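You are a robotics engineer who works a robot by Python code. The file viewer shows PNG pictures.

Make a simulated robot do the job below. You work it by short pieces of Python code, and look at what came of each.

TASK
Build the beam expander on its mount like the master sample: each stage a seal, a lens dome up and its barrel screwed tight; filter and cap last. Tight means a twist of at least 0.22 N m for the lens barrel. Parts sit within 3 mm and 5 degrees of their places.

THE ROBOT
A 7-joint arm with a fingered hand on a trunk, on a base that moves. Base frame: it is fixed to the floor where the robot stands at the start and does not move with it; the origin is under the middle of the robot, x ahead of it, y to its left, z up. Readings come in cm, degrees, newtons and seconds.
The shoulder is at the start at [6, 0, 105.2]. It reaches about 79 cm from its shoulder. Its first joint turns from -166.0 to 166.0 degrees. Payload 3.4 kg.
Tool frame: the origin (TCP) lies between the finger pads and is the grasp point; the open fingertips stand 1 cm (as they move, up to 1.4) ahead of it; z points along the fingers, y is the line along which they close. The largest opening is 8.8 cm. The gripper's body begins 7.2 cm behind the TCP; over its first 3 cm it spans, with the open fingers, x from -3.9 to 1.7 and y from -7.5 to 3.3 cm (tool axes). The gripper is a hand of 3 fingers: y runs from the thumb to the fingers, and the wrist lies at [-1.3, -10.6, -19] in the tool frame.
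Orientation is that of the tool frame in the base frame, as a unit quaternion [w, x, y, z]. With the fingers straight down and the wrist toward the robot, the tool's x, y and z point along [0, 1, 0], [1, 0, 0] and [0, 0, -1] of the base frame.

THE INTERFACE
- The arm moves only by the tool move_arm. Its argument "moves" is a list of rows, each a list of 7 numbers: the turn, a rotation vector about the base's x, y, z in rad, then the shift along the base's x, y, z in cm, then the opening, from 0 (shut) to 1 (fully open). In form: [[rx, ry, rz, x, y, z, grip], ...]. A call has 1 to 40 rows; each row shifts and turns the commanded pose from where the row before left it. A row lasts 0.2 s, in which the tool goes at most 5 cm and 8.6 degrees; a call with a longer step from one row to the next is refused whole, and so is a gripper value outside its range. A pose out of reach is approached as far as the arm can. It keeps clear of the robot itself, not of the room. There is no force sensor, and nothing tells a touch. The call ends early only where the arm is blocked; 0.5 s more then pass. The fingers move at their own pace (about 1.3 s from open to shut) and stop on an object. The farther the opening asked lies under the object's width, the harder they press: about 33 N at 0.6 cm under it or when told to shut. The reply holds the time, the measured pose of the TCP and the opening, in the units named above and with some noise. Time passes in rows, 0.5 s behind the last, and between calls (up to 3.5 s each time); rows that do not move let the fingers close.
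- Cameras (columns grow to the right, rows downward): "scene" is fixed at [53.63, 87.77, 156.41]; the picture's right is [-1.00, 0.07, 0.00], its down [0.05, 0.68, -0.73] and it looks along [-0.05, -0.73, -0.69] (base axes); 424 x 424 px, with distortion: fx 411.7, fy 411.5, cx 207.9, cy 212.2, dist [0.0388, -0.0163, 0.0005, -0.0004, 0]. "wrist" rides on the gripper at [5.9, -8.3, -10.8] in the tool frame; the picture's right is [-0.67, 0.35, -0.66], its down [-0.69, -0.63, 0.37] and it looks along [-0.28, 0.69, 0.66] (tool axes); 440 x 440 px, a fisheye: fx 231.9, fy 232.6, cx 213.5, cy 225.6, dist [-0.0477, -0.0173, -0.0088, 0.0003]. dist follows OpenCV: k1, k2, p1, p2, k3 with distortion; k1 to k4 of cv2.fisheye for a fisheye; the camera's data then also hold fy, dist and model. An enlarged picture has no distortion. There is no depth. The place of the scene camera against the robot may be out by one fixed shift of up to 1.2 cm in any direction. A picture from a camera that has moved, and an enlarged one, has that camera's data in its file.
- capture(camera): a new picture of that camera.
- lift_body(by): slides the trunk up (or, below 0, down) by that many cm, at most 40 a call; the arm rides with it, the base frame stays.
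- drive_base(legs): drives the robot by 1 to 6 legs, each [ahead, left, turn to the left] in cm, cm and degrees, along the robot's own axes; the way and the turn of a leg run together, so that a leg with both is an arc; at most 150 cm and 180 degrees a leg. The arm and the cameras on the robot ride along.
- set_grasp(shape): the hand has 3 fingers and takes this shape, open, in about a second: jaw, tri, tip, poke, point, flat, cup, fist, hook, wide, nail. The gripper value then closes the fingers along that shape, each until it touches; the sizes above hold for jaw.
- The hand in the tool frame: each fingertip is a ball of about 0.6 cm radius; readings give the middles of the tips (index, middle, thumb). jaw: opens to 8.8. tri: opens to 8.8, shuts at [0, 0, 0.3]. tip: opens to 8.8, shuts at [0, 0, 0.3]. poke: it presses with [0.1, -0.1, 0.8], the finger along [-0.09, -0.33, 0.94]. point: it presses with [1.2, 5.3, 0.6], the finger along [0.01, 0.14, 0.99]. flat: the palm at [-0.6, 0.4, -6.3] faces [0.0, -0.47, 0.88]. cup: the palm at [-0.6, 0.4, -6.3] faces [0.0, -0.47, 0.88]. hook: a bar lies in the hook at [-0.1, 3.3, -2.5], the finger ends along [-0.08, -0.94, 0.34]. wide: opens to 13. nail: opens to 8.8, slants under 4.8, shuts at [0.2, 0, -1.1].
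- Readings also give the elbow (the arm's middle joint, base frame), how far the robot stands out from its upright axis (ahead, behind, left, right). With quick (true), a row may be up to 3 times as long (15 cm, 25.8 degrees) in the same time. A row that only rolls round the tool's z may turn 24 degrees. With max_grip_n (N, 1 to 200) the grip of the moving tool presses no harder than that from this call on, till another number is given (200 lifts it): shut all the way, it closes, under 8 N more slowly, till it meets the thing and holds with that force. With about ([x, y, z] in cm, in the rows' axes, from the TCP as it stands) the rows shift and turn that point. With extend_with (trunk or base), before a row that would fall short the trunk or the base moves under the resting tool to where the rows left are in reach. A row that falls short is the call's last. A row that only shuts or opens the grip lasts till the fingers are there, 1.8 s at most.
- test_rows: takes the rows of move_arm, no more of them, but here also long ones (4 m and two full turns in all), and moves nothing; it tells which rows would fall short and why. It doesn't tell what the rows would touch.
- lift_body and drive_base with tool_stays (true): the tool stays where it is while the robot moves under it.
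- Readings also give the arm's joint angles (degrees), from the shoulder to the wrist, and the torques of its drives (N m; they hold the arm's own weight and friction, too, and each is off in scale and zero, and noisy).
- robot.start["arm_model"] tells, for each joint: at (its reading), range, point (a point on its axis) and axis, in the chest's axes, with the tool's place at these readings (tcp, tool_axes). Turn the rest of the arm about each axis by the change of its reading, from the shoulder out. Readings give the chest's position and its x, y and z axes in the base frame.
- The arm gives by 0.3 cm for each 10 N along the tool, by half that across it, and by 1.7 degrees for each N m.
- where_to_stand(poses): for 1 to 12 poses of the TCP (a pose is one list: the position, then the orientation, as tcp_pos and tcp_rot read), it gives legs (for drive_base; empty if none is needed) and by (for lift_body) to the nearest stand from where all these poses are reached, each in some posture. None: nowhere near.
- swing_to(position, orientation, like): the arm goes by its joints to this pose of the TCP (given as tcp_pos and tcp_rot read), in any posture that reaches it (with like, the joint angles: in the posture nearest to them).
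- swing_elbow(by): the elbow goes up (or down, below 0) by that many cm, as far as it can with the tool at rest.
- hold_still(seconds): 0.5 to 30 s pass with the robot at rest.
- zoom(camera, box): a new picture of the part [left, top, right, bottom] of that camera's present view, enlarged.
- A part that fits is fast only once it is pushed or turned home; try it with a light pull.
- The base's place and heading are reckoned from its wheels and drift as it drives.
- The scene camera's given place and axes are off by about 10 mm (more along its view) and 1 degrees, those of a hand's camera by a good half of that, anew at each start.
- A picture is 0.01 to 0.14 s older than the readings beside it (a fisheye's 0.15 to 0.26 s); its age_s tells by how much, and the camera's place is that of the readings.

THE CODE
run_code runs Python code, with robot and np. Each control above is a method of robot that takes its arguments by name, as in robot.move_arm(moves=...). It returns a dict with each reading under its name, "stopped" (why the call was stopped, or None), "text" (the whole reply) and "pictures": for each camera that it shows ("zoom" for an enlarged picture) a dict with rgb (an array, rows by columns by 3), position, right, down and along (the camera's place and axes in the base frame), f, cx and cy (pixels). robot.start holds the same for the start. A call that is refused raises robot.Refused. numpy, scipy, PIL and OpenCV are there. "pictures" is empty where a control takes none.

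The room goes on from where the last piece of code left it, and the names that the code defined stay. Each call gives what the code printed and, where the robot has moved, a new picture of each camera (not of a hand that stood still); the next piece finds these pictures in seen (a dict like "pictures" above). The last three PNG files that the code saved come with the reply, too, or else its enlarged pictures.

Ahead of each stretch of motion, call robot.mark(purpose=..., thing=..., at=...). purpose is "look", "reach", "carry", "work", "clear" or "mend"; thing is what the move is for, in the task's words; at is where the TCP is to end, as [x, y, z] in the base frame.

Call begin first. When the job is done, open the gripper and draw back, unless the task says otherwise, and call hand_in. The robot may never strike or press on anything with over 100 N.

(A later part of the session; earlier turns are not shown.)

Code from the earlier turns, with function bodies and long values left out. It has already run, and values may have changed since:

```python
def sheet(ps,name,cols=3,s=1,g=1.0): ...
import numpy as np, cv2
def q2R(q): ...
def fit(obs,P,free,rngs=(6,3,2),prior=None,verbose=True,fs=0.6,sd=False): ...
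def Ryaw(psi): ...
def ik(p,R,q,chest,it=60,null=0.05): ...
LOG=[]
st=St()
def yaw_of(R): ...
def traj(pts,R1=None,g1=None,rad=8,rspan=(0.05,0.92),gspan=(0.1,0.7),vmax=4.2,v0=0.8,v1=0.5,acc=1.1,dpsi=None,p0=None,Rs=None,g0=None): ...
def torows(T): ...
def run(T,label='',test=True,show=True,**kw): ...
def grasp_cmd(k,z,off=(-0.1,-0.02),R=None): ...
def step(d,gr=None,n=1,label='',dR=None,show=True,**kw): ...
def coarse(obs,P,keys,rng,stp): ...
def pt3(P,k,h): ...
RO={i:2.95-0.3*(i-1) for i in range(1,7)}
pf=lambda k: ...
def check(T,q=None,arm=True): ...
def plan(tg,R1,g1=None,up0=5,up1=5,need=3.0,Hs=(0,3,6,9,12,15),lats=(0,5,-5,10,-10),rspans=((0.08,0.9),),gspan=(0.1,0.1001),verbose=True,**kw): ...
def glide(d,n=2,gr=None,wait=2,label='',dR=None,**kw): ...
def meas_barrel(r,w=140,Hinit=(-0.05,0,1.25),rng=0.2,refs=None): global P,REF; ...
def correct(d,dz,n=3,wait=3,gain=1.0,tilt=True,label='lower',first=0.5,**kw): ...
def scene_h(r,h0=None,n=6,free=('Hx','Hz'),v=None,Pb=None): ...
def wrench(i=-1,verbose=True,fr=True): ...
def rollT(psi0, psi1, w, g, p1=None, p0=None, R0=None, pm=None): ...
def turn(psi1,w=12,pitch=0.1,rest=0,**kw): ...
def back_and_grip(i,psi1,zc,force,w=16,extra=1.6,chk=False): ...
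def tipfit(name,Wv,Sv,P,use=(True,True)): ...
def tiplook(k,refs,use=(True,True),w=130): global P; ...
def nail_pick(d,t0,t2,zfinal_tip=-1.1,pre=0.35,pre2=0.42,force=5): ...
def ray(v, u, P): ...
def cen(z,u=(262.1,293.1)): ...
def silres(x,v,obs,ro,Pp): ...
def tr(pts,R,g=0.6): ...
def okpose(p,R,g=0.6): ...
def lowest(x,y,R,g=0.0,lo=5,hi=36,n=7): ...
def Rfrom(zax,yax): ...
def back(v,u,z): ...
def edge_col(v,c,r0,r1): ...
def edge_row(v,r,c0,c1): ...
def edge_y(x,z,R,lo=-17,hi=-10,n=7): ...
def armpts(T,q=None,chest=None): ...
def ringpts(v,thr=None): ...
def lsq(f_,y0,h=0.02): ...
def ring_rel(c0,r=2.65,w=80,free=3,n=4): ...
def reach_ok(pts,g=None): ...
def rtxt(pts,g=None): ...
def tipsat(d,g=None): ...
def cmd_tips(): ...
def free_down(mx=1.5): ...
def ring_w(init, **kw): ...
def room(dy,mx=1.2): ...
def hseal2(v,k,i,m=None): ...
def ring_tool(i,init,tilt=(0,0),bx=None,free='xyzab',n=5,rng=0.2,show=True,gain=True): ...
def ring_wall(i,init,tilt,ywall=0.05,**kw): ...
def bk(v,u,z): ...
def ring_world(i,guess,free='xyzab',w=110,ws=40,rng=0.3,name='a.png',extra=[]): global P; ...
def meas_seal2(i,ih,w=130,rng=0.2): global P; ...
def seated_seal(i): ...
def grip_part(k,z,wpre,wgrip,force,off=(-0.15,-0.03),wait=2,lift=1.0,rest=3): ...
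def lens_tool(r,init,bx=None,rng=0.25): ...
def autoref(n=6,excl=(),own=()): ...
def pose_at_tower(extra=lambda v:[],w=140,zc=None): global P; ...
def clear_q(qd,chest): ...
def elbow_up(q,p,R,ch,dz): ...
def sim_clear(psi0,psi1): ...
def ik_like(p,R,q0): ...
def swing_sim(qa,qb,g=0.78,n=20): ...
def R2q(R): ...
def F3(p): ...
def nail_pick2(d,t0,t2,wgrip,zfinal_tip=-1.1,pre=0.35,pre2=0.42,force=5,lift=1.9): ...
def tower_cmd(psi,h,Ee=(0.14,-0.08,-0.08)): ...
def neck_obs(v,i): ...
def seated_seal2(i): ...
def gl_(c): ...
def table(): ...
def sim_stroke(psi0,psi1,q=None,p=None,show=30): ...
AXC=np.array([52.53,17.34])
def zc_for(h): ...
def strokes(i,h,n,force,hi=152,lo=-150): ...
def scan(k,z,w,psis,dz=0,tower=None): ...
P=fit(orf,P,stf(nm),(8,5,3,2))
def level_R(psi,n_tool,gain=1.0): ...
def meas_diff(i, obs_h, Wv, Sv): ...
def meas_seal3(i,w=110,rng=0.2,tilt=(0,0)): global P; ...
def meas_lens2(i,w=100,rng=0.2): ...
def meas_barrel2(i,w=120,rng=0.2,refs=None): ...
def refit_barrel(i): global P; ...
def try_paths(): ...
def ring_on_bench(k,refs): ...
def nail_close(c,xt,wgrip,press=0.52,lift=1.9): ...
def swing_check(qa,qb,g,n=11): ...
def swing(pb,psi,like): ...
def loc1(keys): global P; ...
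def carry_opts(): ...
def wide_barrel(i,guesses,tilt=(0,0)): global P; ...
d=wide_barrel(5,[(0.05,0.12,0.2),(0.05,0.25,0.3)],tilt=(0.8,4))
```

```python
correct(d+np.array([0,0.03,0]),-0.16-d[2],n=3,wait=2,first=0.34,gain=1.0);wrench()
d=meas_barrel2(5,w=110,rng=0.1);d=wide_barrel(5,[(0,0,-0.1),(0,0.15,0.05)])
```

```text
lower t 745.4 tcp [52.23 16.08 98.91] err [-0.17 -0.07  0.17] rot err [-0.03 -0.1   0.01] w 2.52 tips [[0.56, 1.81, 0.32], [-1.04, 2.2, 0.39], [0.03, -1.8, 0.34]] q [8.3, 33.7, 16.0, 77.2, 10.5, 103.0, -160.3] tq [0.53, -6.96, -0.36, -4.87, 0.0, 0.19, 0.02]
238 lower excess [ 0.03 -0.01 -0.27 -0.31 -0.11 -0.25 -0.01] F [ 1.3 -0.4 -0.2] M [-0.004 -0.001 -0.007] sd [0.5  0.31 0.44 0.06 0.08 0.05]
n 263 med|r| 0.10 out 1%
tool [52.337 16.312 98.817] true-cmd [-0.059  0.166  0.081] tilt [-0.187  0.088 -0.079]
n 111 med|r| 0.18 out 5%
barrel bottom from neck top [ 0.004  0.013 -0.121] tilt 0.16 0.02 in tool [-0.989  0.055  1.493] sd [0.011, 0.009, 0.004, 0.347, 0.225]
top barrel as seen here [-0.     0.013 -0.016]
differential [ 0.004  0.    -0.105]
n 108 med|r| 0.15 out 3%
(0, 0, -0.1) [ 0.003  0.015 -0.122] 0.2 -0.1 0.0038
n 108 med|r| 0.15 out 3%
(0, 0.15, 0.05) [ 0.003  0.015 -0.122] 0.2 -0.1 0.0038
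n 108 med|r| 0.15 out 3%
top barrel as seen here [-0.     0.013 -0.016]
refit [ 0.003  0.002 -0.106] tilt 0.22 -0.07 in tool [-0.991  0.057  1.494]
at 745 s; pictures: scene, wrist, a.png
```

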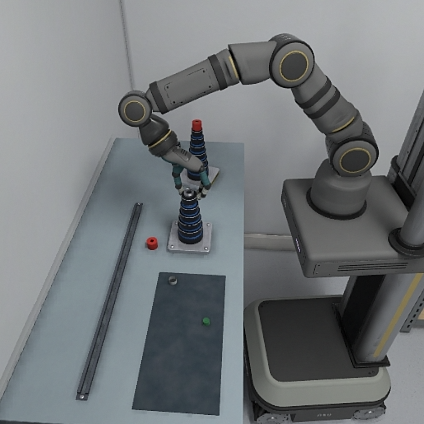

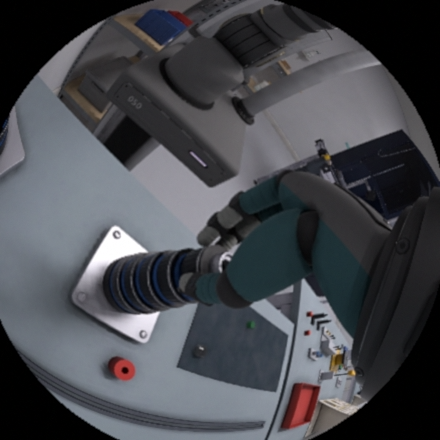

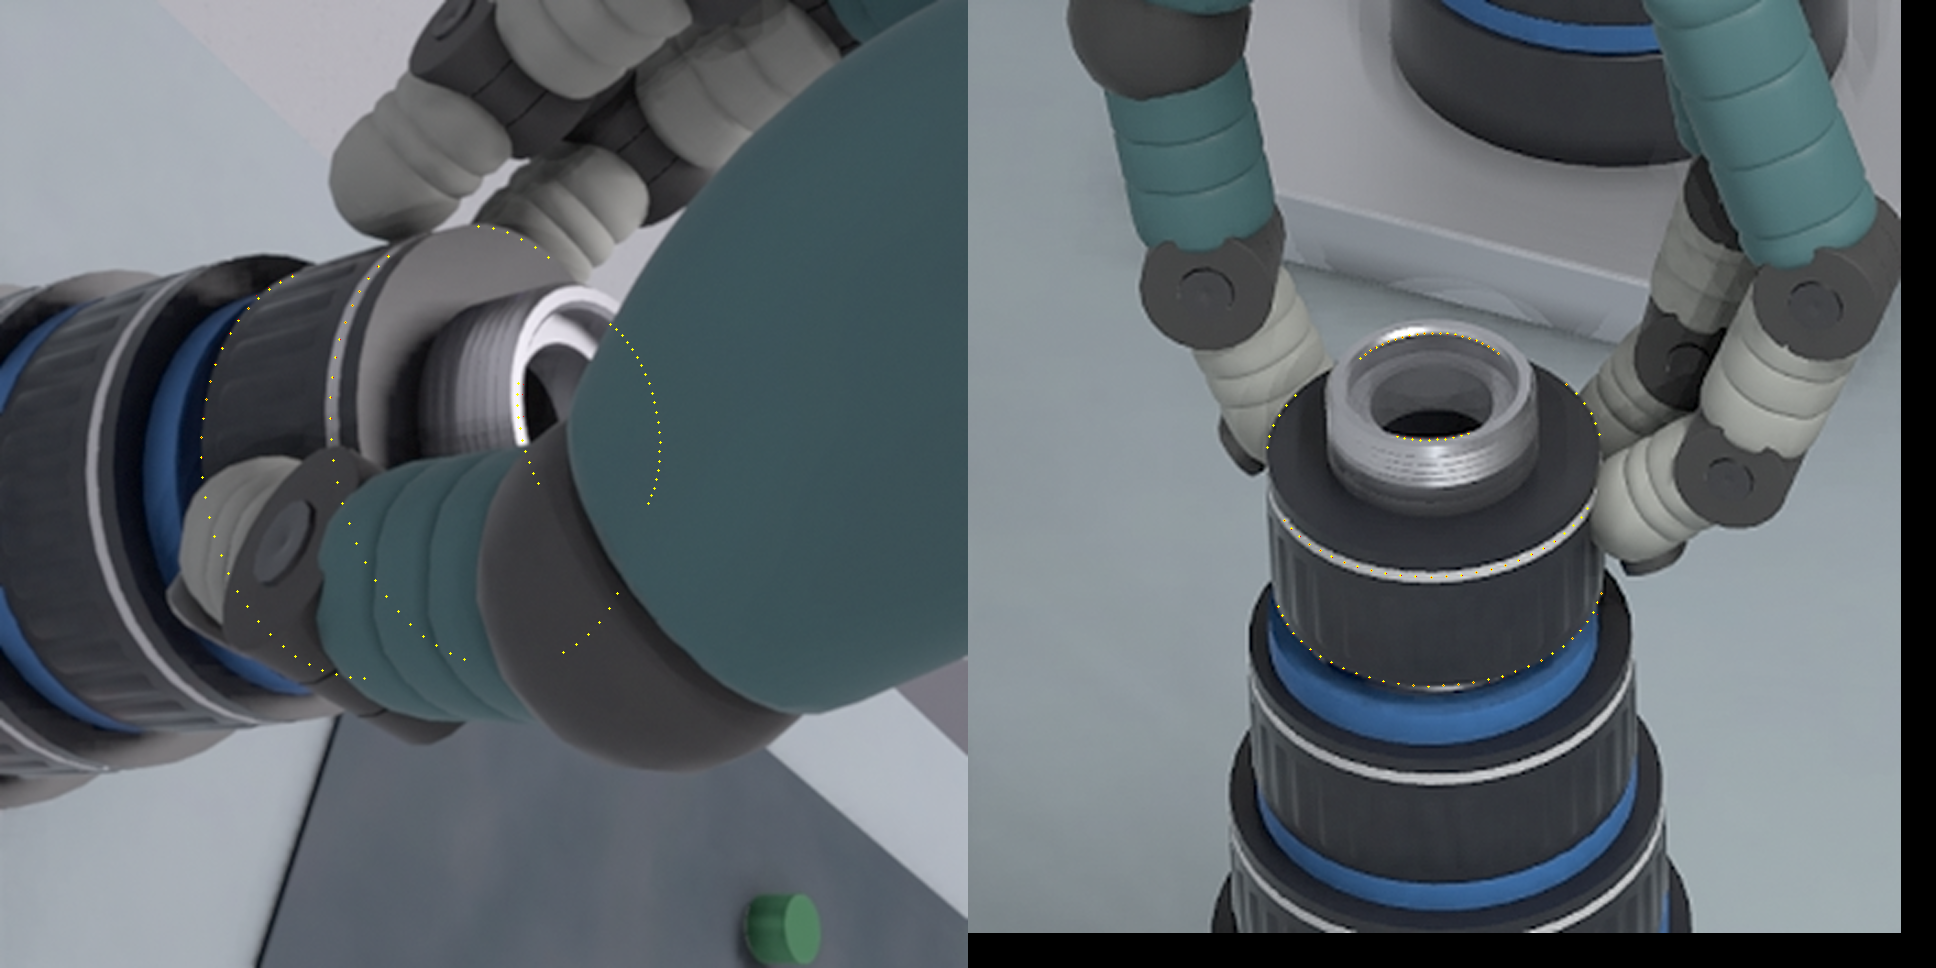

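```python
robot.mark(purpose='work',thing='lens barrel 5',at=F3(np.r_[AXC,zc_for(-0.19)]))
go=5.3/8.8
run([(st.cp,st.cR,go)],'open',test=False,show=False,max_grip_n=20)
T=traj([np.r_[AXC,zc_for(-0.106)]],Ryaw(178),rspan=(0,1),vmax=0.6,v0=0.3,v1=0.2,acc=0.3);print(len(T))
r=run(T+[(T[-1][0],T[-1][1],0.0)],'centre, grip',max_grip_n=15);assert r is not None
st.psi=178
im=scene_h(RO[5],-0.11);sheet([im],'a.png',1)
sim_stroke(178,-137,show=45)
```

```text
3
centre, grip t 749.8 tcp [52.57 17.32 98.67] err [ 0.04 -0.02 -0.08] rot err [-0.24 -0.08 -0.11] w 2.81 tips [[0.54, 2.04, 0.32], [-0.92, 1.91, 0.3], [0.02, -2.07, 0.2]] q [1.5, 37.1, 17.2, 72.1, 0.2, 107.6, -162.3] tq [0.33, -7.77, -0.03, -5.47, 0.03, 0.27, -0.05]
scene: barrel bottom from neck top [ 0.013  0.    -0.131] tilt 0 0 sd 0.005
178 [   2.   37.   17.   72.    0.  108. -162.] 0.0 [ 34.  11. 124.] 23.3
133 [   8.   29.   12.   84.   22.   93. -134.] 0.0 [ 31.   9. 126.] 19.4
88 [  11.   14.    7.  105.   38.   68. -109.] 0.0 [ 25.   9. 130.] 15.2
43 [  9.  -2.   7. 124.  44.  38. -75.] 0.0 [ 18.  10. 131.] 16.9
-2 [ 27. -11.  38. 131.  -5.  22.  18.] 0.0 [ 14.  13. 131.] 23.3
-47 [ 75. -12.  96. 120. -31.  49.  88.] 0.0 [ 17.  16. 131.] 29.4
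-92 [101. -36. 112.  99.  -3.  76. 105.] 0.0 [ 22.  25. 126.] 32.5
-137 [120. -50. 114.  79.  17. 104. 130.] 0.0 [ 28.  26. 121.] 31.4
at 750 s; pictures: scene, wrist, a.png
```

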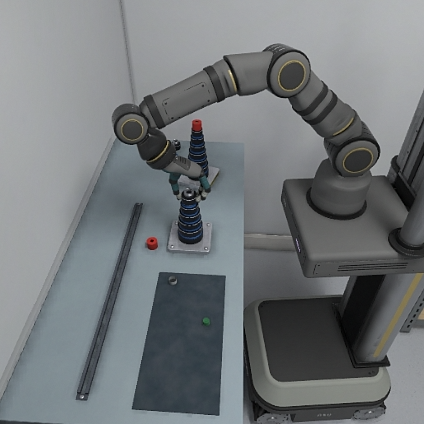

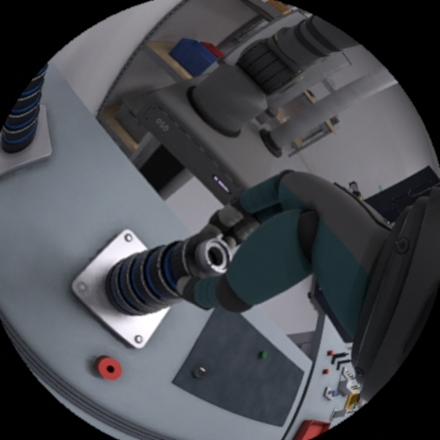

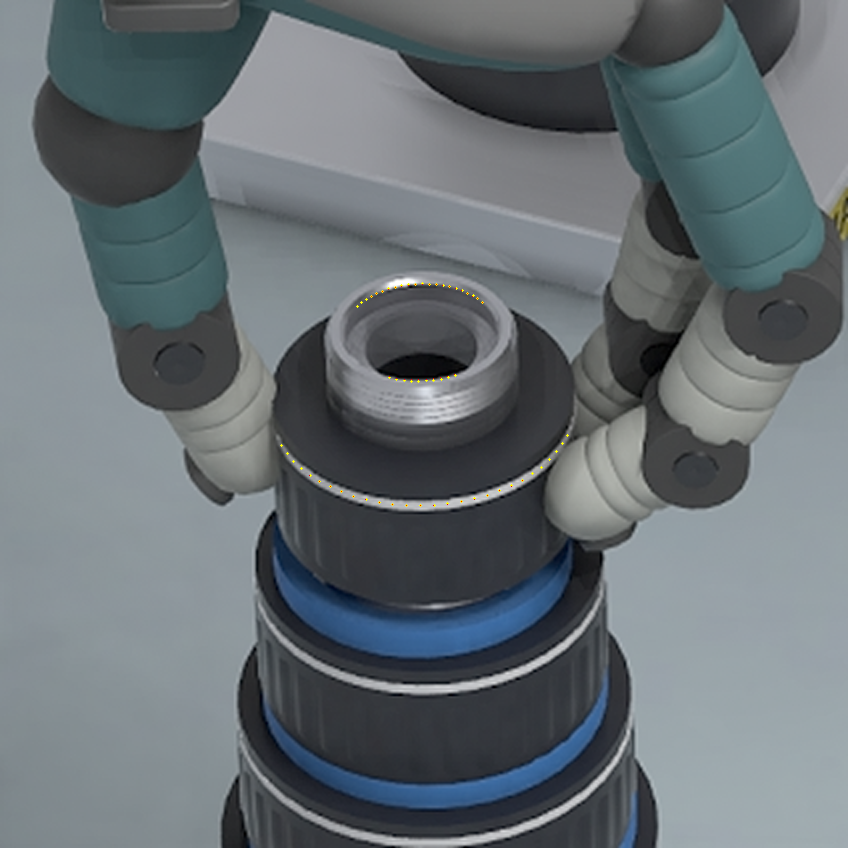

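```python
import inspect
print(st.psi,st.cp,st.p,np.degrees(st.q).round(1),st.chest,st.w,st.g)
_=sim_stroke(178,-132,show=0)
def _t():
    q=st.q.copy()
    for psi in np.linspace(178,-132,32):
        q,e,el=ik(st.cp,Ryaw(psi),q,st.chest,10,null=0)
        print(round(psi),np.degrees(q).round(0),round(e,3),el.round(0),clear_q(np.degrees(q),st.chest)[0].min())
_t()
T=rollT(st.psi,-128,12,0.0,st.cp+[0,0,-0.085],pm=st.cp+[0,0,-0.04])
print(len(T),robot.test_rows(moves=torows(T))['text'])
print([ (l,r['joint angles']) for l,r in LOG if l in('turn','back')][-12:])
```

```text
178 [52.53  17.34  98.749] [52.57 17.32 98.67] [   1.5   37.1   17.2   72.1    0.2  107.6 -162.3] [  9.1   10.19 105.11] 2.81 0.0
178 [   2.   37.   17.   72.    0.  108. -162.] 0.0 [ 34.  11. 124.] 23.3
168 [   3.   36.   16.   73.    5.  106. -155.] 0.0 [ 33.  10. 124.] 22.6
158 [   5.   35.   15.   75.   10.  103. -149.] 0.0 [ 33.  10. 125.] 21.8
148 [   6.   33.   14.   78.   15.   99. -142.] 0.0 [ 32.   9. 125.] 20.8
138 [   8.   30.   12.   82.   20.   95. -136.] 0.0 [ 31.   9. 126.] 20.0
128 [   9.   28.   11.   86.   24.   90. -131.] 0.0 [ 30.   8. 127.] 18.9
118 [  10.   24.   10.   90.   28.   85. -125.] 0.0 [ 29.   8. 127.] 17.9
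108 [  11.   21.    9.   95.   32.   80. -120.] 0.0 [ 28.   8. 128.] 16.8
98 [  11.   17.    8.  100.   35.   74. -115.] 0.0 [ 26.   8. 129.] 15.9
88 [  11.   14.    7.  105.   38.   68. -109.] 0.0 [ 25.   9. 130.] 15.2
78 [  11.   10.    6.  110.   41.   62. -103.] 0.0 [ 23.   9. 130.] 15.0
68 [ 11.   6.   6. 114.  43.  56. -97.] 0.0 [ 21.   9. 131.] 15.1
58 [ 10.   3.   6. 119.  44.  49. -89.] 0.0 [ 20.  10. 131.] 15.6
48 [  9.  -1.   6. 123.  44.  42. -80.] 0.0 [ 18.  10. 131.] 16.4
38 [  8.  -4.   8. 126.  42.  35. -69.] 0.0 [ 17.  10. 131.] 17.5
28 [  8.  -7.  10. 129.  36.  28. -53.] 0.0 [ 16.  11. 131.] 18.8
18 [ 11.  -9.  16. 130.  25.  23. -33.] 0.0 [ 15.  11. 131.] 20.2
8 [ 17. -10.  25. 131.  10.  21.  -7.] 0.0 [ 14.  12. 131.] 21.8
-2 [ 27. -11.  38. 131.  -5.  22.  18.] 0.0 [ 14.  13. 131.] 23.3
-12 [ 37. -13.  50. 130. -16.  26.  40.] 0.0 [ 14.  14. 131.] 24.8
-22 [ 45. -13.  61. 128. -23.  31.  57.] 0.0 [ 14.  15. 131.] 26.3
-32 [ 54. -12.  73. 125. -28.  38.  72.] 0.0 [ 15.  16. 131.] 27.6
-42 [ 67. -10.  88. 122. -32.  46.  85.] 0.0 [ 17.  16. 131.] 28.9
-52 [ 80. -15. 101. 118. -27.  52.  90.] 0.0 [ 17.  18. 130.] 30.0
-62 [ 87. -21. 105. 113. -20.  57.  93.] 0.0 [ 18.  20. 129.] 30.9
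-72 [ 92. -26. 108. 109. -14.  63.  97.] 0.0 [ 19.  22. 128.] 31.6
-82 [ 97. -31. 111. 104.  -8.  70. 101.] 0.0 [ 20.  24. 127.] 32.2
-92 [102. -35. 112.  99.  -3.  76. 105.] 0.0 [ 22.  25. 126.] 32.5
-102 [106. -39. 113.  94.   1.  83. 110.] 0.0 [ 23.  26. 124.] 32.7
-112 [110. -43. 114.  89.   6.  89. 115.] 0.0 [ 25.  26. 123.] 32.6
-122 [114. -46. 114.  85.  10.  96. 121.] 0.0 [ 26.  27. 122.] 32.3
-132 [118. -48. 114.  81.  15. 101. 127.] 0.0 [ 28.  26. 121.] 31.7
28 every row is in reach
fingertips at the last pose, as now bent (base frame): [[51.7, 15.5, 98.3], [50.7, 16.4, 98.3], [53.9, 19.0, 98.4]]
[('back', [-23.9, 35.4, -29.3, 75.8, 31.0, 107.7, -157.9]), ('turn', [-12.4, 22.6, 15.4, 91.7, -32.4, 93.8, 138.3]), ('turn', [-12.6, 28.4, 12.2, 83.0, -24.4, 101.9, 151.5]), ('back', [-11.5, 37.4, -4.5, 74.3, 11.9, 104.4, -165.8]), ('turn', [-4.3, 33.7, 22.3, 82.8, -25.3, 101.1, 162.2]), ('back', [-11.0, 37.3, -3.7, 74.5, 11.7, 104.1, -165.7]), ('turn', [-4.0, 33.8, 22.5, 82.8, -25.3, 101.1, 161.9]), ('back', [-10.1, 37.2, -2.5, 74.8, 11.2, 103.6, -165.1]), ('turn', [-4.7, 33.9, 21.6, 82.5, -24.9, 101.2, 161.8]), ('back', [-11.5, 37.4, -4.6, 74.5, 12.0, 104.1, -165.7]), ('turn', [2.1, 12.2, 31.8, 114.1, -48.0, 67.6, 117.9]), ('turn', [-2.1, 21.8, 28.7, 101.7, -41.9, 83.8, 134.2])]
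at 750 s; pictures: scene, wrist
```

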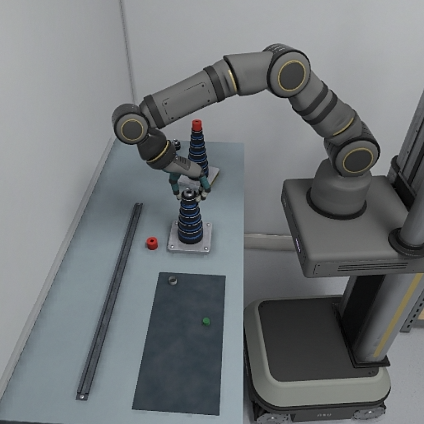

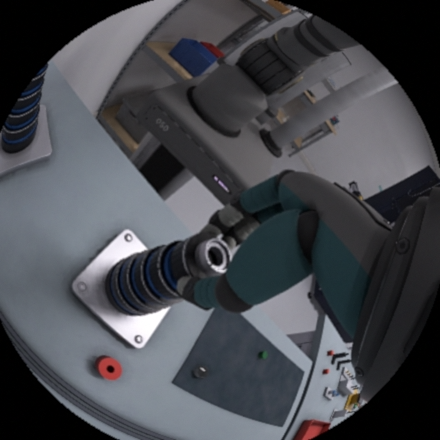

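```python
robot.mark(purpose='work',thing='lens barrel 5',at=F3(st.cp+[0,0,-0.085]))
turn(-128,test=False)
im=scene_h(RO[5],-0.131-0.085);h=scene_h.Q['Hz']-P['Tz']-0.85;print(h)
sheet([im],'a.png',1)
print('sim clear back',sim_clear(st.psi,175))
```

```text
turn t 755.8 err [-0.05 -0.09 -0.11] rot [-0.18  0.18 -0.17] w 2.65 tips [[0.42, 1.86, 0.32], [-0.92, 1.91, 0.3], [0.11, -2.08, 0.23]] q [5.2, 34.8, 37.1, 82.0, -32.6, 106.0, 162.6]
241 turn excess [-1.6   0.03  0.42 -0.67  0.43 -0.31  0.04] F [0.8 2.5 0.2] M [ 0.03   0.053 -0.172] sd [0.46 0.35 0.44 0.07 0.07 0.05]
scene: barrel bottom from neck top [ 0.001  0.    -0.219] tilt 0 0 sd 0.006
-0.2187292064253853
sim clear back 14.8
at 756 s; pictures: scene, wrist, a.png
```

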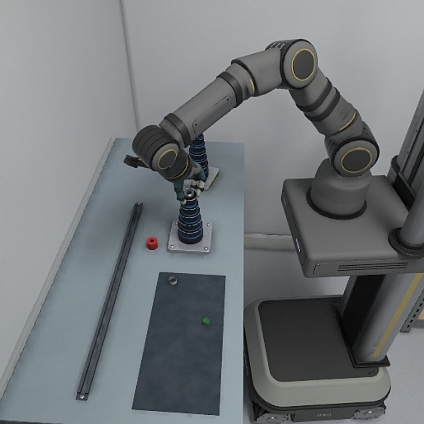

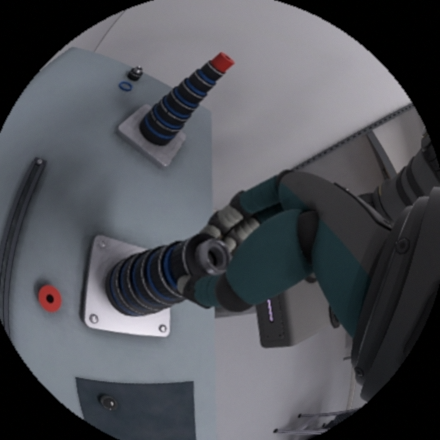

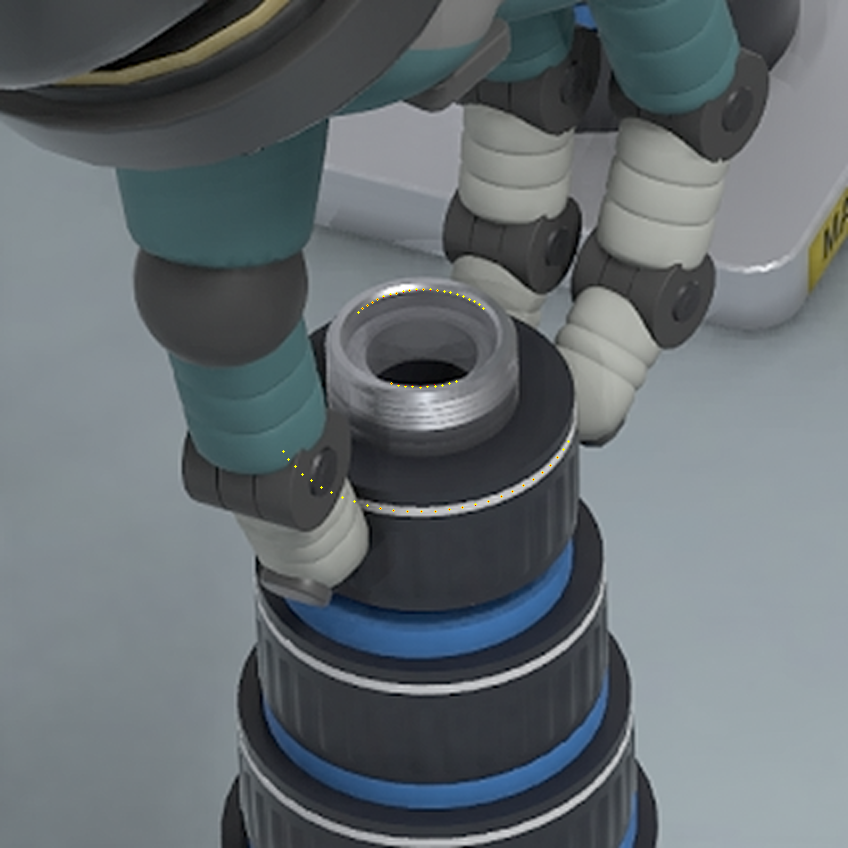

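```python
h=strokes(5,h,3,15,hi=175,lo=-128);print(h)
```

```text
back t 763.7 err [-0.06  0.05 -0.05] w 2.7 q [-8.2, 36.1, 1.1, 72.3, 8.6, 107.6, -165.6] clear 11.4
turn t 769.9 err [ 0.07 -0.12 -0.07] rot [ 0.07 -0.15 -0.07] w 2.56 tips [[0.49, 1.86, 0.4], [-0.98, 1.9, 0.39], [-0.12, -1.99, 0.2]] q [0.8, 32.7, 30.3, 82.4, -29.5, 104.2, 160.2]
243 turn excess [-2.18 -0.46  0.8  -1.08  0.62 -0.07 -0.  ] F [0.2 3.4 2.1] M [ 0.04   0.077 -0.17 ] sd [0.45 0.35 0.44 0.07 0.07 0.05]
scene: barrel bottom from neck top [-0.005  0.    -0.3  ] tilt 0 0 sd 0.007
back t 777.7 err [ 0.03  0.11 -0.16] w 2.85 q [-12.6, 36.5, -5.3, 72.2, 11.0, 107.7, -167.8] clear 99
turn t 783.9 err [-0.03  0.01 -0.17] rot [ 0.15  0.07 -0.17] w 2.78 tips [[0.45, 1.96, 0.28], [-0.92, 1.9, 0.3], [0.04, -2.12, 0.22]] q [-1.7, 32.2, 26.5, 82.6, -28.0, 103.3, 159.1]
245 turn excess [-0.18 -0.52  0.32 -0.23  0.18 -0.26 -0.06] F [0.7 1.2 0.4] M [ 0.074 -0.002  0.011] sd [0.45 0.35 0.43 0.06 0.07 0.05]
scene: barrel bottom from neck top [-0.002  0.    -0.383] tilt 0 0 sd 0.006
back t 791.9 err [ 0.09  0.04 -0.13] w 2.87 q [-13.7, 36.5, -7.0, 72.3, 11.6, 107.8, -168.3] clear 99
turn t 798.5 err [ 0.08  0.02 -0.08] rot [-0.36  0.    0.08] w 2.66 tips [[0.45, 1.96, 0.28], [-1.09, 1.96, 0.23], [0.03, -2.01, 0.21]] q [-3.0, 32.0, 24.9, 82.3, -27.7, 103.4, 158.7]
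247 turn excess [ 0.11 -1.43 -0.07 -1.03 -0.01  0.6   0.03] F [-0.7 -0.1  4.5] M [ 0.074  0.068 -0.099] sd [0.45 0.35 0.43 0.06 0.07 0.05]
scene: barrel bottom from neck top [ 0.001  0.    -0.465] tilt 0 0 sd 0.007
-0.4647792863356045
at 799 s; pictures: scene, wrist, a.png
```

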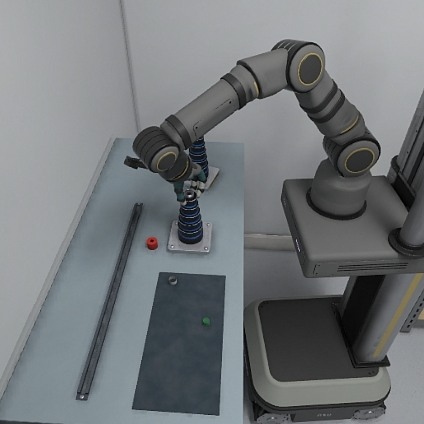

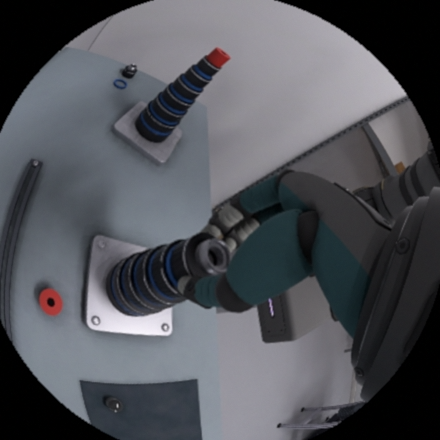

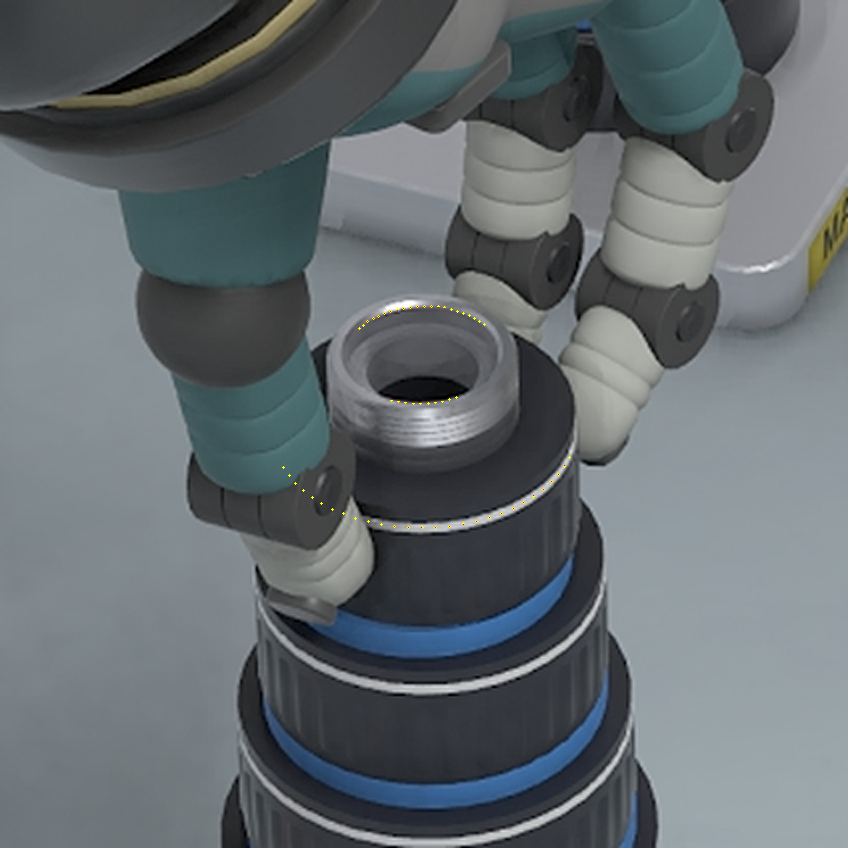

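```python
robot.mark(purpose='work',thing='lens barrel 5',at=F3(np.r_[AXC,zc_for(h-0.06)]))
assert sim_clear(st.psi,165)>3
back_and_grip(5,165,zc_for(h),30,chk=True)
turn(-85,test=False,pitch=0.085)
im=scene_h(RO[5],h-0.06);h1=scene_h.Q['Hz']-P['Tz']-0.85;print(h1,(h-h1)*3600)
sheet([im],'a.png',1)
```

```text
back t 806.4 err [-0.05 -0.05  0.03] w 2.38 q [-11.7, 35.3, -7.3, 74.0, 16.5, 106.0, -161.0] clear 11.4
turn t 811.3 err [0.22 0.05 0.01] rot [-0.45 -0.13  0.16] w 2.04 tips [[0.62, 1.8, 0.37], [-0.87, 1.79, 0.32], [-0.11, -2.09, 0.2]] q [0.0, 18.4, 31.2, 102.3, -42.8, 83.8, 129.4]
249 turn excess [-0.55  0.63 -0.49  1.02  1.09  1.05  0.16] F [-5.1 -0.2 -0.2] M [ 0.06   0.098 -0.495] sd [0.42 0.35 0.45 0.07 0.07 0.06]
scene: barrel bottom from neck top [ 0.004  0.    -0.523] tilt 0 0 sd 0.011
-0.5234915137234338 211.3640185961856
at 811 s; pictures: scene, wrist, a.png
```

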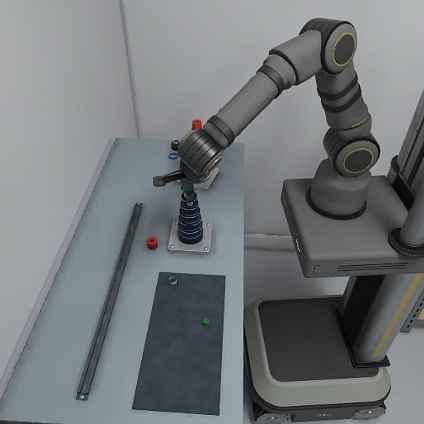

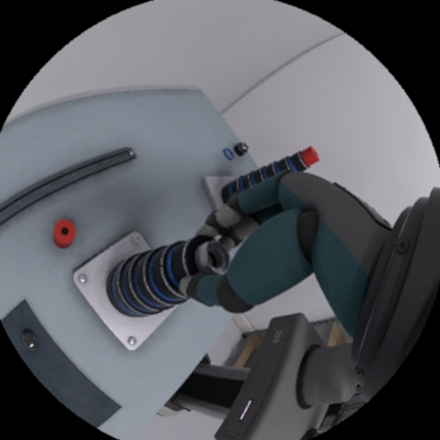

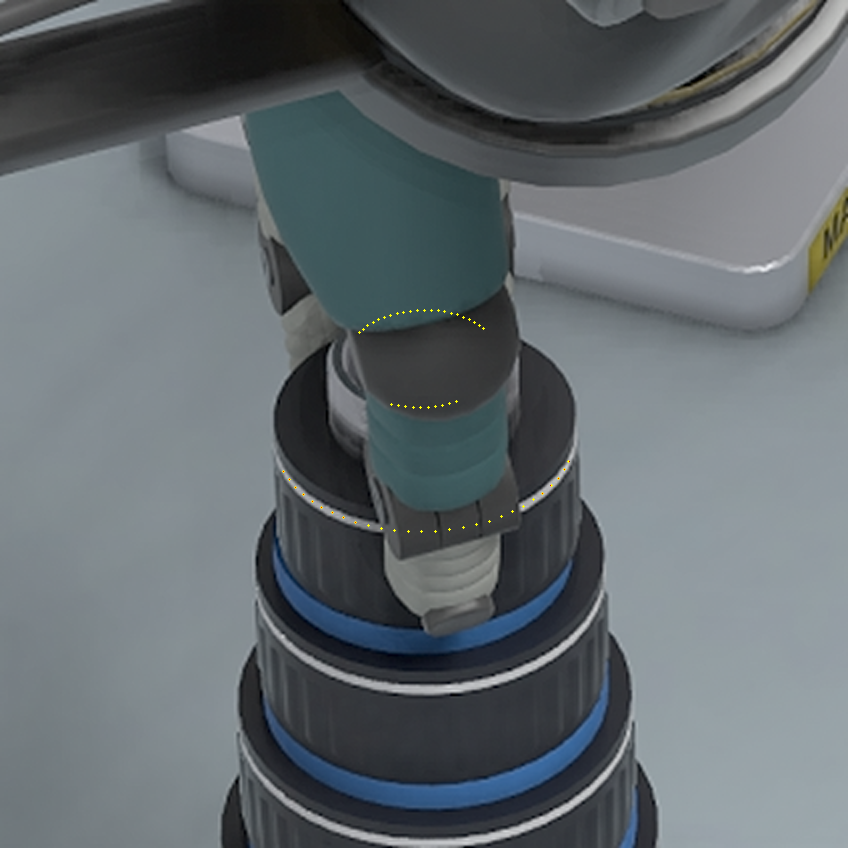

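```python
def _t():
    for i,(l,r) in enumerate(LOG):
        if l in('turn',):
            w=wrench(i,verbose=False);print(i,l,r['time'],'M',w[3:].round(2),'F',w[:3].round(1),'tips',r['fingertips'],'w',r['gripper_width'],r['joint angles'][6])
_t()
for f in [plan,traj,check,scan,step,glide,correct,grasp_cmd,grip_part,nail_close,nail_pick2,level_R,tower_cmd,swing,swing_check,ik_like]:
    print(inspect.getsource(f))
```

```text
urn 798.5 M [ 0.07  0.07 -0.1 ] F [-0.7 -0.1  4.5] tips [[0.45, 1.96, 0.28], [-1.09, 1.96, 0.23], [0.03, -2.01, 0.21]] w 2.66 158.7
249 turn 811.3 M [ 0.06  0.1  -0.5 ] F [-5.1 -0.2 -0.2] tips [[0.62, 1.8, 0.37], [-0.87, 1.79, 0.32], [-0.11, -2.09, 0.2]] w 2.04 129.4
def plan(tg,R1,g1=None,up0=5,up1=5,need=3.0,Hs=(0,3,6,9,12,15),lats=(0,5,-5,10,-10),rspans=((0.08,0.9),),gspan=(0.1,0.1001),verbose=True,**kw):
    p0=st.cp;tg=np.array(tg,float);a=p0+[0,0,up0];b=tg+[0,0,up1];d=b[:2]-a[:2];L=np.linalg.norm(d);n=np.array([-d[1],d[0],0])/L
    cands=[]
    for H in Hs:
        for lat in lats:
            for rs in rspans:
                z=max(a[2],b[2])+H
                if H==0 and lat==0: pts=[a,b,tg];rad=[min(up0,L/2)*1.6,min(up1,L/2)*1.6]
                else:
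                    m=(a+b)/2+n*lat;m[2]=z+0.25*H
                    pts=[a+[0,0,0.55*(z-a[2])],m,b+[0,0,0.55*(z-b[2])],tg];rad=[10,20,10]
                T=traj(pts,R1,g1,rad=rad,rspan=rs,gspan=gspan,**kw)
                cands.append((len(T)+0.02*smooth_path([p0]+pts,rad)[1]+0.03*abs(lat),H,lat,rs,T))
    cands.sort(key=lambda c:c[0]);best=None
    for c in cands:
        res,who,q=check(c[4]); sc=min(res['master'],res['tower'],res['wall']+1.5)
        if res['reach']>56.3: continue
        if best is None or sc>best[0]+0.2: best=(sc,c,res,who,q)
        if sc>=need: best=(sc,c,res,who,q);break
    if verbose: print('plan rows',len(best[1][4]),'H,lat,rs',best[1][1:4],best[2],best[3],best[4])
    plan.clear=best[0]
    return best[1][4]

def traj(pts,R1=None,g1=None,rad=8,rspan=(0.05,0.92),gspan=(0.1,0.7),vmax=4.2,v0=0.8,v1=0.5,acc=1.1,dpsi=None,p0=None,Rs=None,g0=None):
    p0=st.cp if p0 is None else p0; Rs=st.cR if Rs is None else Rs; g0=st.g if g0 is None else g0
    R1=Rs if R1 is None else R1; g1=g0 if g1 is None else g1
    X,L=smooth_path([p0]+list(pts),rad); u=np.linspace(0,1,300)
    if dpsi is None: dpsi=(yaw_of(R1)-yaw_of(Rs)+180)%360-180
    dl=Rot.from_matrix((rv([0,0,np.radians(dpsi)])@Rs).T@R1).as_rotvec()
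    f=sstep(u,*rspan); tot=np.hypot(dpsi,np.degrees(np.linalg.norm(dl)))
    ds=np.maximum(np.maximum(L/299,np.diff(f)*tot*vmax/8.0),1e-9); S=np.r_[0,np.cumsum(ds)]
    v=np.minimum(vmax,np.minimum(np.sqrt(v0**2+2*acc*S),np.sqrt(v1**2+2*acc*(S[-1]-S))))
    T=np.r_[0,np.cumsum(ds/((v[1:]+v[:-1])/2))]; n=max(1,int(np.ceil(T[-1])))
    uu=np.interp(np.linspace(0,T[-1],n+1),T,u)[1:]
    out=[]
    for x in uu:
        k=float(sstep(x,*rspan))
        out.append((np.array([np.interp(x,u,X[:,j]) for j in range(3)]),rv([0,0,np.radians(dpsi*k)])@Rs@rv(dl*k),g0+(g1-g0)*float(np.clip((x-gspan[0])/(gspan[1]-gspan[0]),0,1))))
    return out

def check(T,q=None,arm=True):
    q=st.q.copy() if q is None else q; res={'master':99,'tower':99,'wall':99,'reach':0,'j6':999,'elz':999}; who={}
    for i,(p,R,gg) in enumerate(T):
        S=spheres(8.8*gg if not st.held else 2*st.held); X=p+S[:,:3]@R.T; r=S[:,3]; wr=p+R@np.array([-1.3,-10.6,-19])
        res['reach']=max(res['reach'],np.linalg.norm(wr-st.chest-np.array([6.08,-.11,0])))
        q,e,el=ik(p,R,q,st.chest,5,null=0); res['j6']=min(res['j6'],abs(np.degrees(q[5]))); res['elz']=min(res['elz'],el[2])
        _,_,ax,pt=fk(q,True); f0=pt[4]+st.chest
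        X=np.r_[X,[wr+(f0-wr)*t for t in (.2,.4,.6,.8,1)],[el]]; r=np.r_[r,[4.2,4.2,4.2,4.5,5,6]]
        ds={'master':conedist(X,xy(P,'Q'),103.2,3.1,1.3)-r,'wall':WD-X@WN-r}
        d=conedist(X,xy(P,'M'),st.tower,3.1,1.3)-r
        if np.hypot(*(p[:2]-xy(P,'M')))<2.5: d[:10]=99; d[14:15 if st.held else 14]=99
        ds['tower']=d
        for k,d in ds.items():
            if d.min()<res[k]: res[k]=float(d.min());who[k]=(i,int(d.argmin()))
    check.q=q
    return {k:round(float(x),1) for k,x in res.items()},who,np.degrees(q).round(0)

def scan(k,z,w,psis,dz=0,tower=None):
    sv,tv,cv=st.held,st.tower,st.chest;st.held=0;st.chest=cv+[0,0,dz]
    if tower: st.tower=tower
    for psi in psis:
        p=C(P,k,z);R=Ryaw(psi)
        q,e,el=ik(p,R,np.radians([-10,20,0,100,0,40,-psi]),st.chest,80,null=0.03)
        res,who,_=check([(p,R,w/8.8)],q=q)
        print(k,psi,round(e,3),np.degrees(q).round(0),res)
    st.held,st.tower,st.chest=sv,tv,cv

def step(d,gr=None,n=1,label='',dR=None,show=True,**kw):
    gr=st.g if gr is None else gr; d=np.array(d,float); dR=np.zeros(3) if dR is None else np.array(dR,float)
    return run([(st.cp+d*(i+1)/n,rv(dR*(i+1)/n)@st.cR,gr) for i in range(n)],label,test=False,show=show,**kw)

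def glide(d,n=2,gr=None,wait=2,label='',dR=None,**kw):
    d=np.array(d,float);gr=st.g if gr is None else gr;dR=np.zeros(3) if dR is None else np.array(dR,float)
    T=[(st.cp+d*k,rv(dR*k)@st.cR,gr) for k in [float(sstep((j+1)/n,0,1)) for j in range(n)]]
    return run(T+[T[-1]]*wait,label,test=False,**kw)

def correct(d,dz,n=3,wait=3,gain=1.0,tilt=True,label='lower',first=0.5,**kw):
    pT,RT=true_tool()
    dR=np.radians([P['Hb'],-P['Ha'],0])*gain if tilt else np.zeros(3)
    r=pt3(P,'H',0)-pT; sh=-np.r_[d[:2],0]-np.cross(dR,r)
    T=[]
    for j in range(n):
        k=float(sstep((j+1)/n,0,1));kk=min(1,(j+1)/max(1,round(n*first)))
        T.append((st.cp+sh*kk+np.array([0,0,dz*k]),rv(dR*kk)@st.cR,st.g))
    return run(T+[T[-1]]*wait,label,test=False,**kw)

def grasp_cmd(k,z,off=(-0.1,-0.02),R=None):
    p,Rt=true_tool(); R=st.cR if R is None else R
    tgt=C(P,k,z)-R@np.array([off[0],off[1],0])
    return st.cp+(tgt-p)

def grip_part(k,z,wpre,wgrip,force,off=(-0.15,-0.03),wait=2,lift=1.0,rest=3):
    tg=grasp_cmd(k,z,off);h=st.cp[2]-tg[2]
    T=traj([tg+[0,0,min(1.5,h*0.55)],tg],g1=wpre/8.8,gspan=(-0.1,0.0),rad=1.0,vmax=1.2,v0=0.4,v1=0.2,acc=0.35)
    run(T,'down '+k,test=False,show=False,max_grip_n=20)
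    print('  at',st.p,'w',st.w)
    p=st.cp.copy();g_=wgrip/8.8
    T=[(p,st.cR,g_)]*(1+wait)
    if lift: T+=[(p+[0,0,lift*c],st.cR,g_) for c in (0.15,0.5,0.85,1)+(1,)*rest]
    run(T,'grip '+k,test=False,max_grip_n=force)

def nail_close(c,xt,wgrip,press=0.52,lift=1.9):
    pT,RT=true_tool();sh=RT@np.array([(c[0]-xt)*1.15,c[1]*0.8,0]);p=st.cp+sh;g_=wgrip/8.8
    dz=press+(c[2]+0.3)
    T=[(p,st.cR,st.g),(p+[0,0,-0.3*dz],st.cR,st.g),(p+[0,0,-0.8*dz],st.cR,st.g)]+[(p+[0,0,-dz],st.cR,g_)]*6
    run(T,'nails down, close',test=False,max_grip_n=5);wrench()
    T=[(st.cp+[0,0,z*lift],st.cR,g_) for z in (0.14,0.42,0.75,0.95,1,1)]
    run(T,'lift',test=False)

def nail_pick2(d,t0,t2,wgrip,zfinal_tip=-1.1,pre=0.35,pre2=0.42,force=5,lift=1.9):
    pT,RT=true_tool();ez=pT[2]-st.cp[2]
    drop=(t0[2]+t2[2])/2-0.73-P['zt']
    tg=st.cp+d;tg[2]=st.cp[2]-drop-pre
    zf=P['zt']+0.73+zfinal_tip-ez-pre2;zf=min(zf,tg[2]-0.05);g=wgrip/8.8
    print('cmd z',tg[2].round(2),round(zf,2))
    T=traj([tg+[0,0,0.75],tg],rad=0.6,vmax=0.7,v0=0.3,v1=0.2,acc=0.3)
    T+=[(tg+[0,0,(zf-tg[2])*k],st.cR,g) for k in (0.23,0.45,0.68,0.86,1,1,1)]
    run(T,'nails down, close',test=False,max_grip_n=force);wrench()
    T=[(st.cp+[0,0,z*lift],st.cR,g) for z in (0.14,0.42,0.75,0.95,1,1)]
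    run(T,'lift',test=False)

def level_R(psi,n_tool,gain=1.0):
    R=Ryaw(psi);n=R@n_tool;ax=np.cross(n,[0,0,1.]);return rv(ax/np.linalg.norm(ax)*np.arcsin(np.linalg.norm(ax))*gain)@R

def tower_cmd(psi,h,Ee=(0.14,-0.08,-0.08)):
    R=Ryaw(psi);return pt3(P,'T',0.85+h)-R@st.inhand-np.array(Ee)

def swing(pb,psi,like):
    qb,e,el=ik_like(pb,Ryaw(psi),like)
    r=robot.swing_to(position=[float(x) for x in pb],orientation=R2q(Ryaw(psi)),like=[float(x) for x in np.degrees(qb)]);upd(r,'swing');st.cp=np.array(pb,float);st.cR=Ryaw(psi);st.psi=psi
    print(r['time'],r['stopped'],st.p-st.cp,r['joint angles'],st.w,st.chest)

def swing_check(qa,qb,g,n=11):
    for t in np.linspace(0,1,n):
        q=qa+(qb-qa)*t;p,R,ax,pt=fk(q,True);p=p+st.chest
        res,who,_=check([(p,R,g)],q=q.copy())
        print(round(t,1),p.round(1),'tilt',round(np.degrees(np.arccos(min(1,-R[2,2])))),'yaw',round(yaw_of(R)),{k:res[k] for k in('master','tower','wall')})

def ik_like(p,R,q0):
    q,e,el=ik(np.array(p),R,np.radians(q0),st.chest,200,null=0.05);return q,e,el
at 811 s; pictures: none, as the robot has not moved
```

```python
def _t():
    for i,(l,r) in enumerate(LOG):
        if l in('turn',):
            w=wrench(i,verbose=False);print(i,r['time'],'Mz',w[5].round(2),'tipsx',[t[0] for t in r['fingertips']],'w',r['gripper_width'],r['joint angles'][6])
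_t()
for i,(l,r) in list(enumerate(LOG))[-50:]:
    print(i,l,r['time'],r['tcp_pos'],round(yaw_of(q2R(r['tcp_rot']))),r['gripper_width'],[round(x) for x in r['joint angles']])
```

```text
56 107.7 Mz -0.16 tipsx [0.6, -1.0, 0.05] w 5.03 164.4
58 120.8 Mz -0.09 tipsx [0.47, -0.89, 0.1] w 5.17 165.2
60 133.7 Mz -0.14 tipsx [0.48, -0.9, -0.12] w 5.09 164.0
62 144.4 Mz -0.11 tipsx [0.51, -0.9, -0.05] w 4.92 82.9
63 148.6 Mz -0.06 tipsx [0.54, -0.93, -0.1] w 4.89 164.5
65 159.4 Mz -1.15 tipsx [0.7, -0.91, -0.49] w 4.77 56.7
124 342.7 Mz -0.16 tipsx [0.5, -1.03, 0.0] w 4.58 160.1
126 355.2 Mz -0.13 tipsx [0.59, -0.97, 0.0] w 4.52 159.1
128 367.6 Mz -0.11 tipsx [0.59, -0.79, 0.0] w 4.54 158.2
130 378.5 Mz -0.04 tipsx [0.53, -0.92, -0.02] w 4.51 90.8
131 380.5 Mz -0.17 tipsx [0.53, -1.03, 0.08] w 4.48 107.7
132 383.1 Mz -0.13 tipsx [0.5, -1.01, -0.05] w 4.53 151.6
134 394.8 Mz -0.5 tipsx [0.52, -0.99, 0.12] w 4.58 92.7
164 507.4 Mz -0.2 tipsx [0.64, -0.94, -0.02] w 3.88 169.6
166 521.1 Mz -0.18 tipsx [0.52, -0.95, 0.07] w 3.9 169.5
168 535.1 Mz -0.14 tipsx [0.57, -0.84, -0.08] w 3.94 169.0
170 548.8 Mz -0.4 tipsx [0.6, -0.88, -0.08] w 3.89 138.3
171 550.2 Mz -0.52 tipsx [0.6, -0.91, -0.12] w 3.79 151.5
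204 637.9 Mz -0.15 tipsx [0.5, -0.99, -0.08] w 3.27 162.2
206 651.9 Mz -0.03 tipsx [0.58, -0.86, -0.08] w 3.35 161.9
208 665.7 Mz -0.06 tipsx [0.58, -1.01, -0.01] w 3.37 161.8
210 679.0 Mz -0.32 tipsx [0.52, -0.88, -0.17] w 3.11 117.9
211 680.2 Mz -0.55 tipsx [0.45, -0.88, -0.17] w 2.9 134.2
241 755.8 Mz -0.17 tipsx [0.42, -0.92, 0.11] w 2.65 162.6
243 769.9 Mz -0.17 tipsx [0.49, -0.98, -0.12] w 2.56 160.2
245 783.9 Mz 0.01 tipsx [0.45, -0.92, 0.04] w 2.78 159.1
247 798.5 Mz -0.1 tipsx [0.45, -1.09, 0.03] w 2.66 158.7
249 811.3 Mz -0.5 tipsx [0.62, -0.87, -0.11] w 2.04 129.4
200 lower 614.7 [52.3, 17.02, 96.7] 165 3.28 [-5, 36, 2, 76, 13, 103, -160]
201 lower 615.9 [52.16, 17.08, 96.56] 165 3.28 [-5, 36, 2, 77, 12, 102, -160]
202 turn 1 624.1 [52.52, 17.04, 96.37] -133 3.25 [-2, 35, 25, 82, -26, 103, 163]
203 back 631.9 [52.48, 17.45, 96.46] 172 3.31 [-12, 37, -4, 74, 12, 104, -166]
204 turn 637.9 [52.44, 17.37, 96.41] -132 3.27 [-4, 34, 22, 83, -25, 101, 162]
205 back 645.7 [52.57, 17.46, 96.47] 172 3.56 [-11, 37, -4, 74, 12, 104, -166]
206 turn 651.9 [52.43, 17.35, 96.42] -132 3.35 [-4, 34, 22, 83, -25, 101, 162]
207 back 659.5 [52.47, 17.35, 96.37] 172 3.62 [-10, 37, -2, 75, 11, 104, -165]
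208 turn 665.7 [52.45, 17.38, 96.37] -132 3.37 [-5, 34, 22, 82, -25, 101, 162]
209 back 673.6 [52.51, 17.33, 96.4] 172 3.27 [-12, 37, -5, 74, 12, 104, -166]
210 turn 679.0 [52.48, 17.3, 96.35] -65 3.11 [2, 12, 32, 114, -48, 68, 118]
211 turn 680.2 [52.46, 17.31, 96.37] -89 2.9 [-2, 22, 29, 102, -42, 84, 134]
212 open 681.6 [52.45, 17.3, 96.37] -90 5.7 [-2, 22, 29, 102, -42, 84, 134]
213 hover S5 686.1 [69.65, 0.3, 89.41] 10 5.72 [28, 39, 17, 87, 16, 23, -42]
214 nail 687.0 [69.66, 0.32, 89.44] 10 8.28 [28, 39, 17, 87, 16, 23, -42]
215 low hover S5 688.8 [69.56, 0.67, 85.25] 10 4.01 [29, 44, 18, 88, 16, 17, -44]
216 nails beside 689.9 [69.47, 0.4, 84.81] 10 3.99 [30, 45, 18, 88, 16, 16, -45]
217 nails down, close 692.2 [69.51, 0.29, 84.46] 10 2.99 [30, 45, 19, 88, 16, 16, -45]
218 lift 693.5 [69.52, 0.3, 86.0] 10 2.93 [30, 43, 18, 88, 16, 18, -44]
219 over tower 697.2 [52.61, 17.17, 97.64] 15 2.92 [27, -8, 29, 132, 43, 24, -46]
220 lower 698.3 [52.46, 17.22, 97.23] 15 2.92 [27, -7, 28, 132, 44, 23, -47]
221 lower 699.4 [52.68, 17.18, 97.07] 15 2.92 [27, -6, 28, 132, 45, 22, -48]
222 seal down 700.4 [52.65, 17.17, 96.38] 15 2.9 [26, -6, 28, 133, 46, 21, -49]
223 let go 701.7 [52.6, 17.2, 96.39] 15 4.37 [26, -6, 28, 133, 46, 21, -49]
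224 hover L5 704.4 [58.04, 34.95, 89.21] -10 4.37 [0, 39, 48, 102, -81, 52, 101]
225 jaw 705.3 [58.03, 34.95, 89.24] -10 7.98 [0, 39, 48, 102, -81, 52, 101]
226 down L5 716.1 [58.08, 35.1, 86.37] -10 3.7 [-2, 42, 45, 102, -86, 51, 105]
227 grip L5 719.0 [58.09, 35.11, 87.29] -10 1.97 [-2, 41, 45, 102, -84, 51, 104]
228 over tower 722.3 [52.57, 17.64, 98.87] 10 1.93 [30, -11, 37, 131, 20, 22, -18]
229 lower 723.4 [52.37, 17.58, 98.73] 10 1.93 [29, -12, 37, 132, 21, 20, -18]
230 lower 724.6 [52.33, 17.62, 98.37] 10 1.77 [29, -12, 37, 133, 21, 19, -18]
231 open 725.6 [52.53, 17.55, 98.47] 10 2.86 [29, -12, 37, 132, 21, 19, -18]
232 rise 727.1 [52.55, 17.65, 103.57] 10 4.73 [29, -17, 34, 127, 21, 30, -18]
233 swing 729.5 [60.68, -7.99, 89.99] -90 4.73 [2, 35, -10, 91, -38, 54, 103]
234 down B5 731.1 [61.08, -8.43, 86.42] -90 4.73 [1, 40, -11, 90, -39, 50, 106]
235 grip B5 733.7 [60.95, -8.26, 87.33] -90 2.83 [1, 39, -11, 90, -39, 51, 105]
236 over tower 742.3 [52.26, 17.12, 99.97] 165 2.67 [4, 35, 15, 73, 7, 106, -153]
237 lower 744.1 [52.42, 16.53, 99.22] 165 2.79 [5, 35, 15, 74, 8, 105, -156]
238 lower 745.4 [52.23, 16.08, 98.91] 165 2.52 [8, 34, 16, 77, 10, 103, -160]
239 open 746.8 [52.26, 16.07, 98.86] 165 5.32 [8, 34, 16, 77, 10, 103, -160]
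240 centre, grip 749.8 [52.57, 17.32, 98.67] 178 2.81 [2, 37, 17, 72, 0, 108, -162]
241 turn 755.8 [52.48, 17.25, 98.55] -128 2.65 [5, 35, 37, 82, -33, 106, 163]
242 back 763.7 [52.47, 17.39, 98.59] 175 2.7 [-8, 36, 1, 72, 9, 108, -166]
243 turn 769.9 [52.6, 17.22, 98.48] -128 2.56 [1, 33, 30, 82, -30, 104, 160]
244 back 777.7 [52.56, 17.45, 98.4] 175 2.85 [-13, 36, -5, 72, 11, 108, -168]
245 turn 783.9 [52.5, 17.35, 98.3] -128 2.78 [-2, 32, 26, 83, -28, 103, 159]
246 back 791.9 [52.62, 17.38, 98.34] 175 2.87 [-14, 36, -7, 72, 12, 108, -168]
247 turn 798.5 [52.61, 17.36, 98.31] -128 2.66 [-3, 32, 25, 82, -28, 103, 159]
248 back 806.4 [52.48, 17.29, 98.42] 165 2.38 [-12, 35, -7, 74, 16, 106, -161]
249 turn 811.3 [52.75, 17.39, 98.34] -85 2.04 [0, 18, 31, 102, -43, 84, 129]
at 811 s; pictures: none, as the robot has not moved
```

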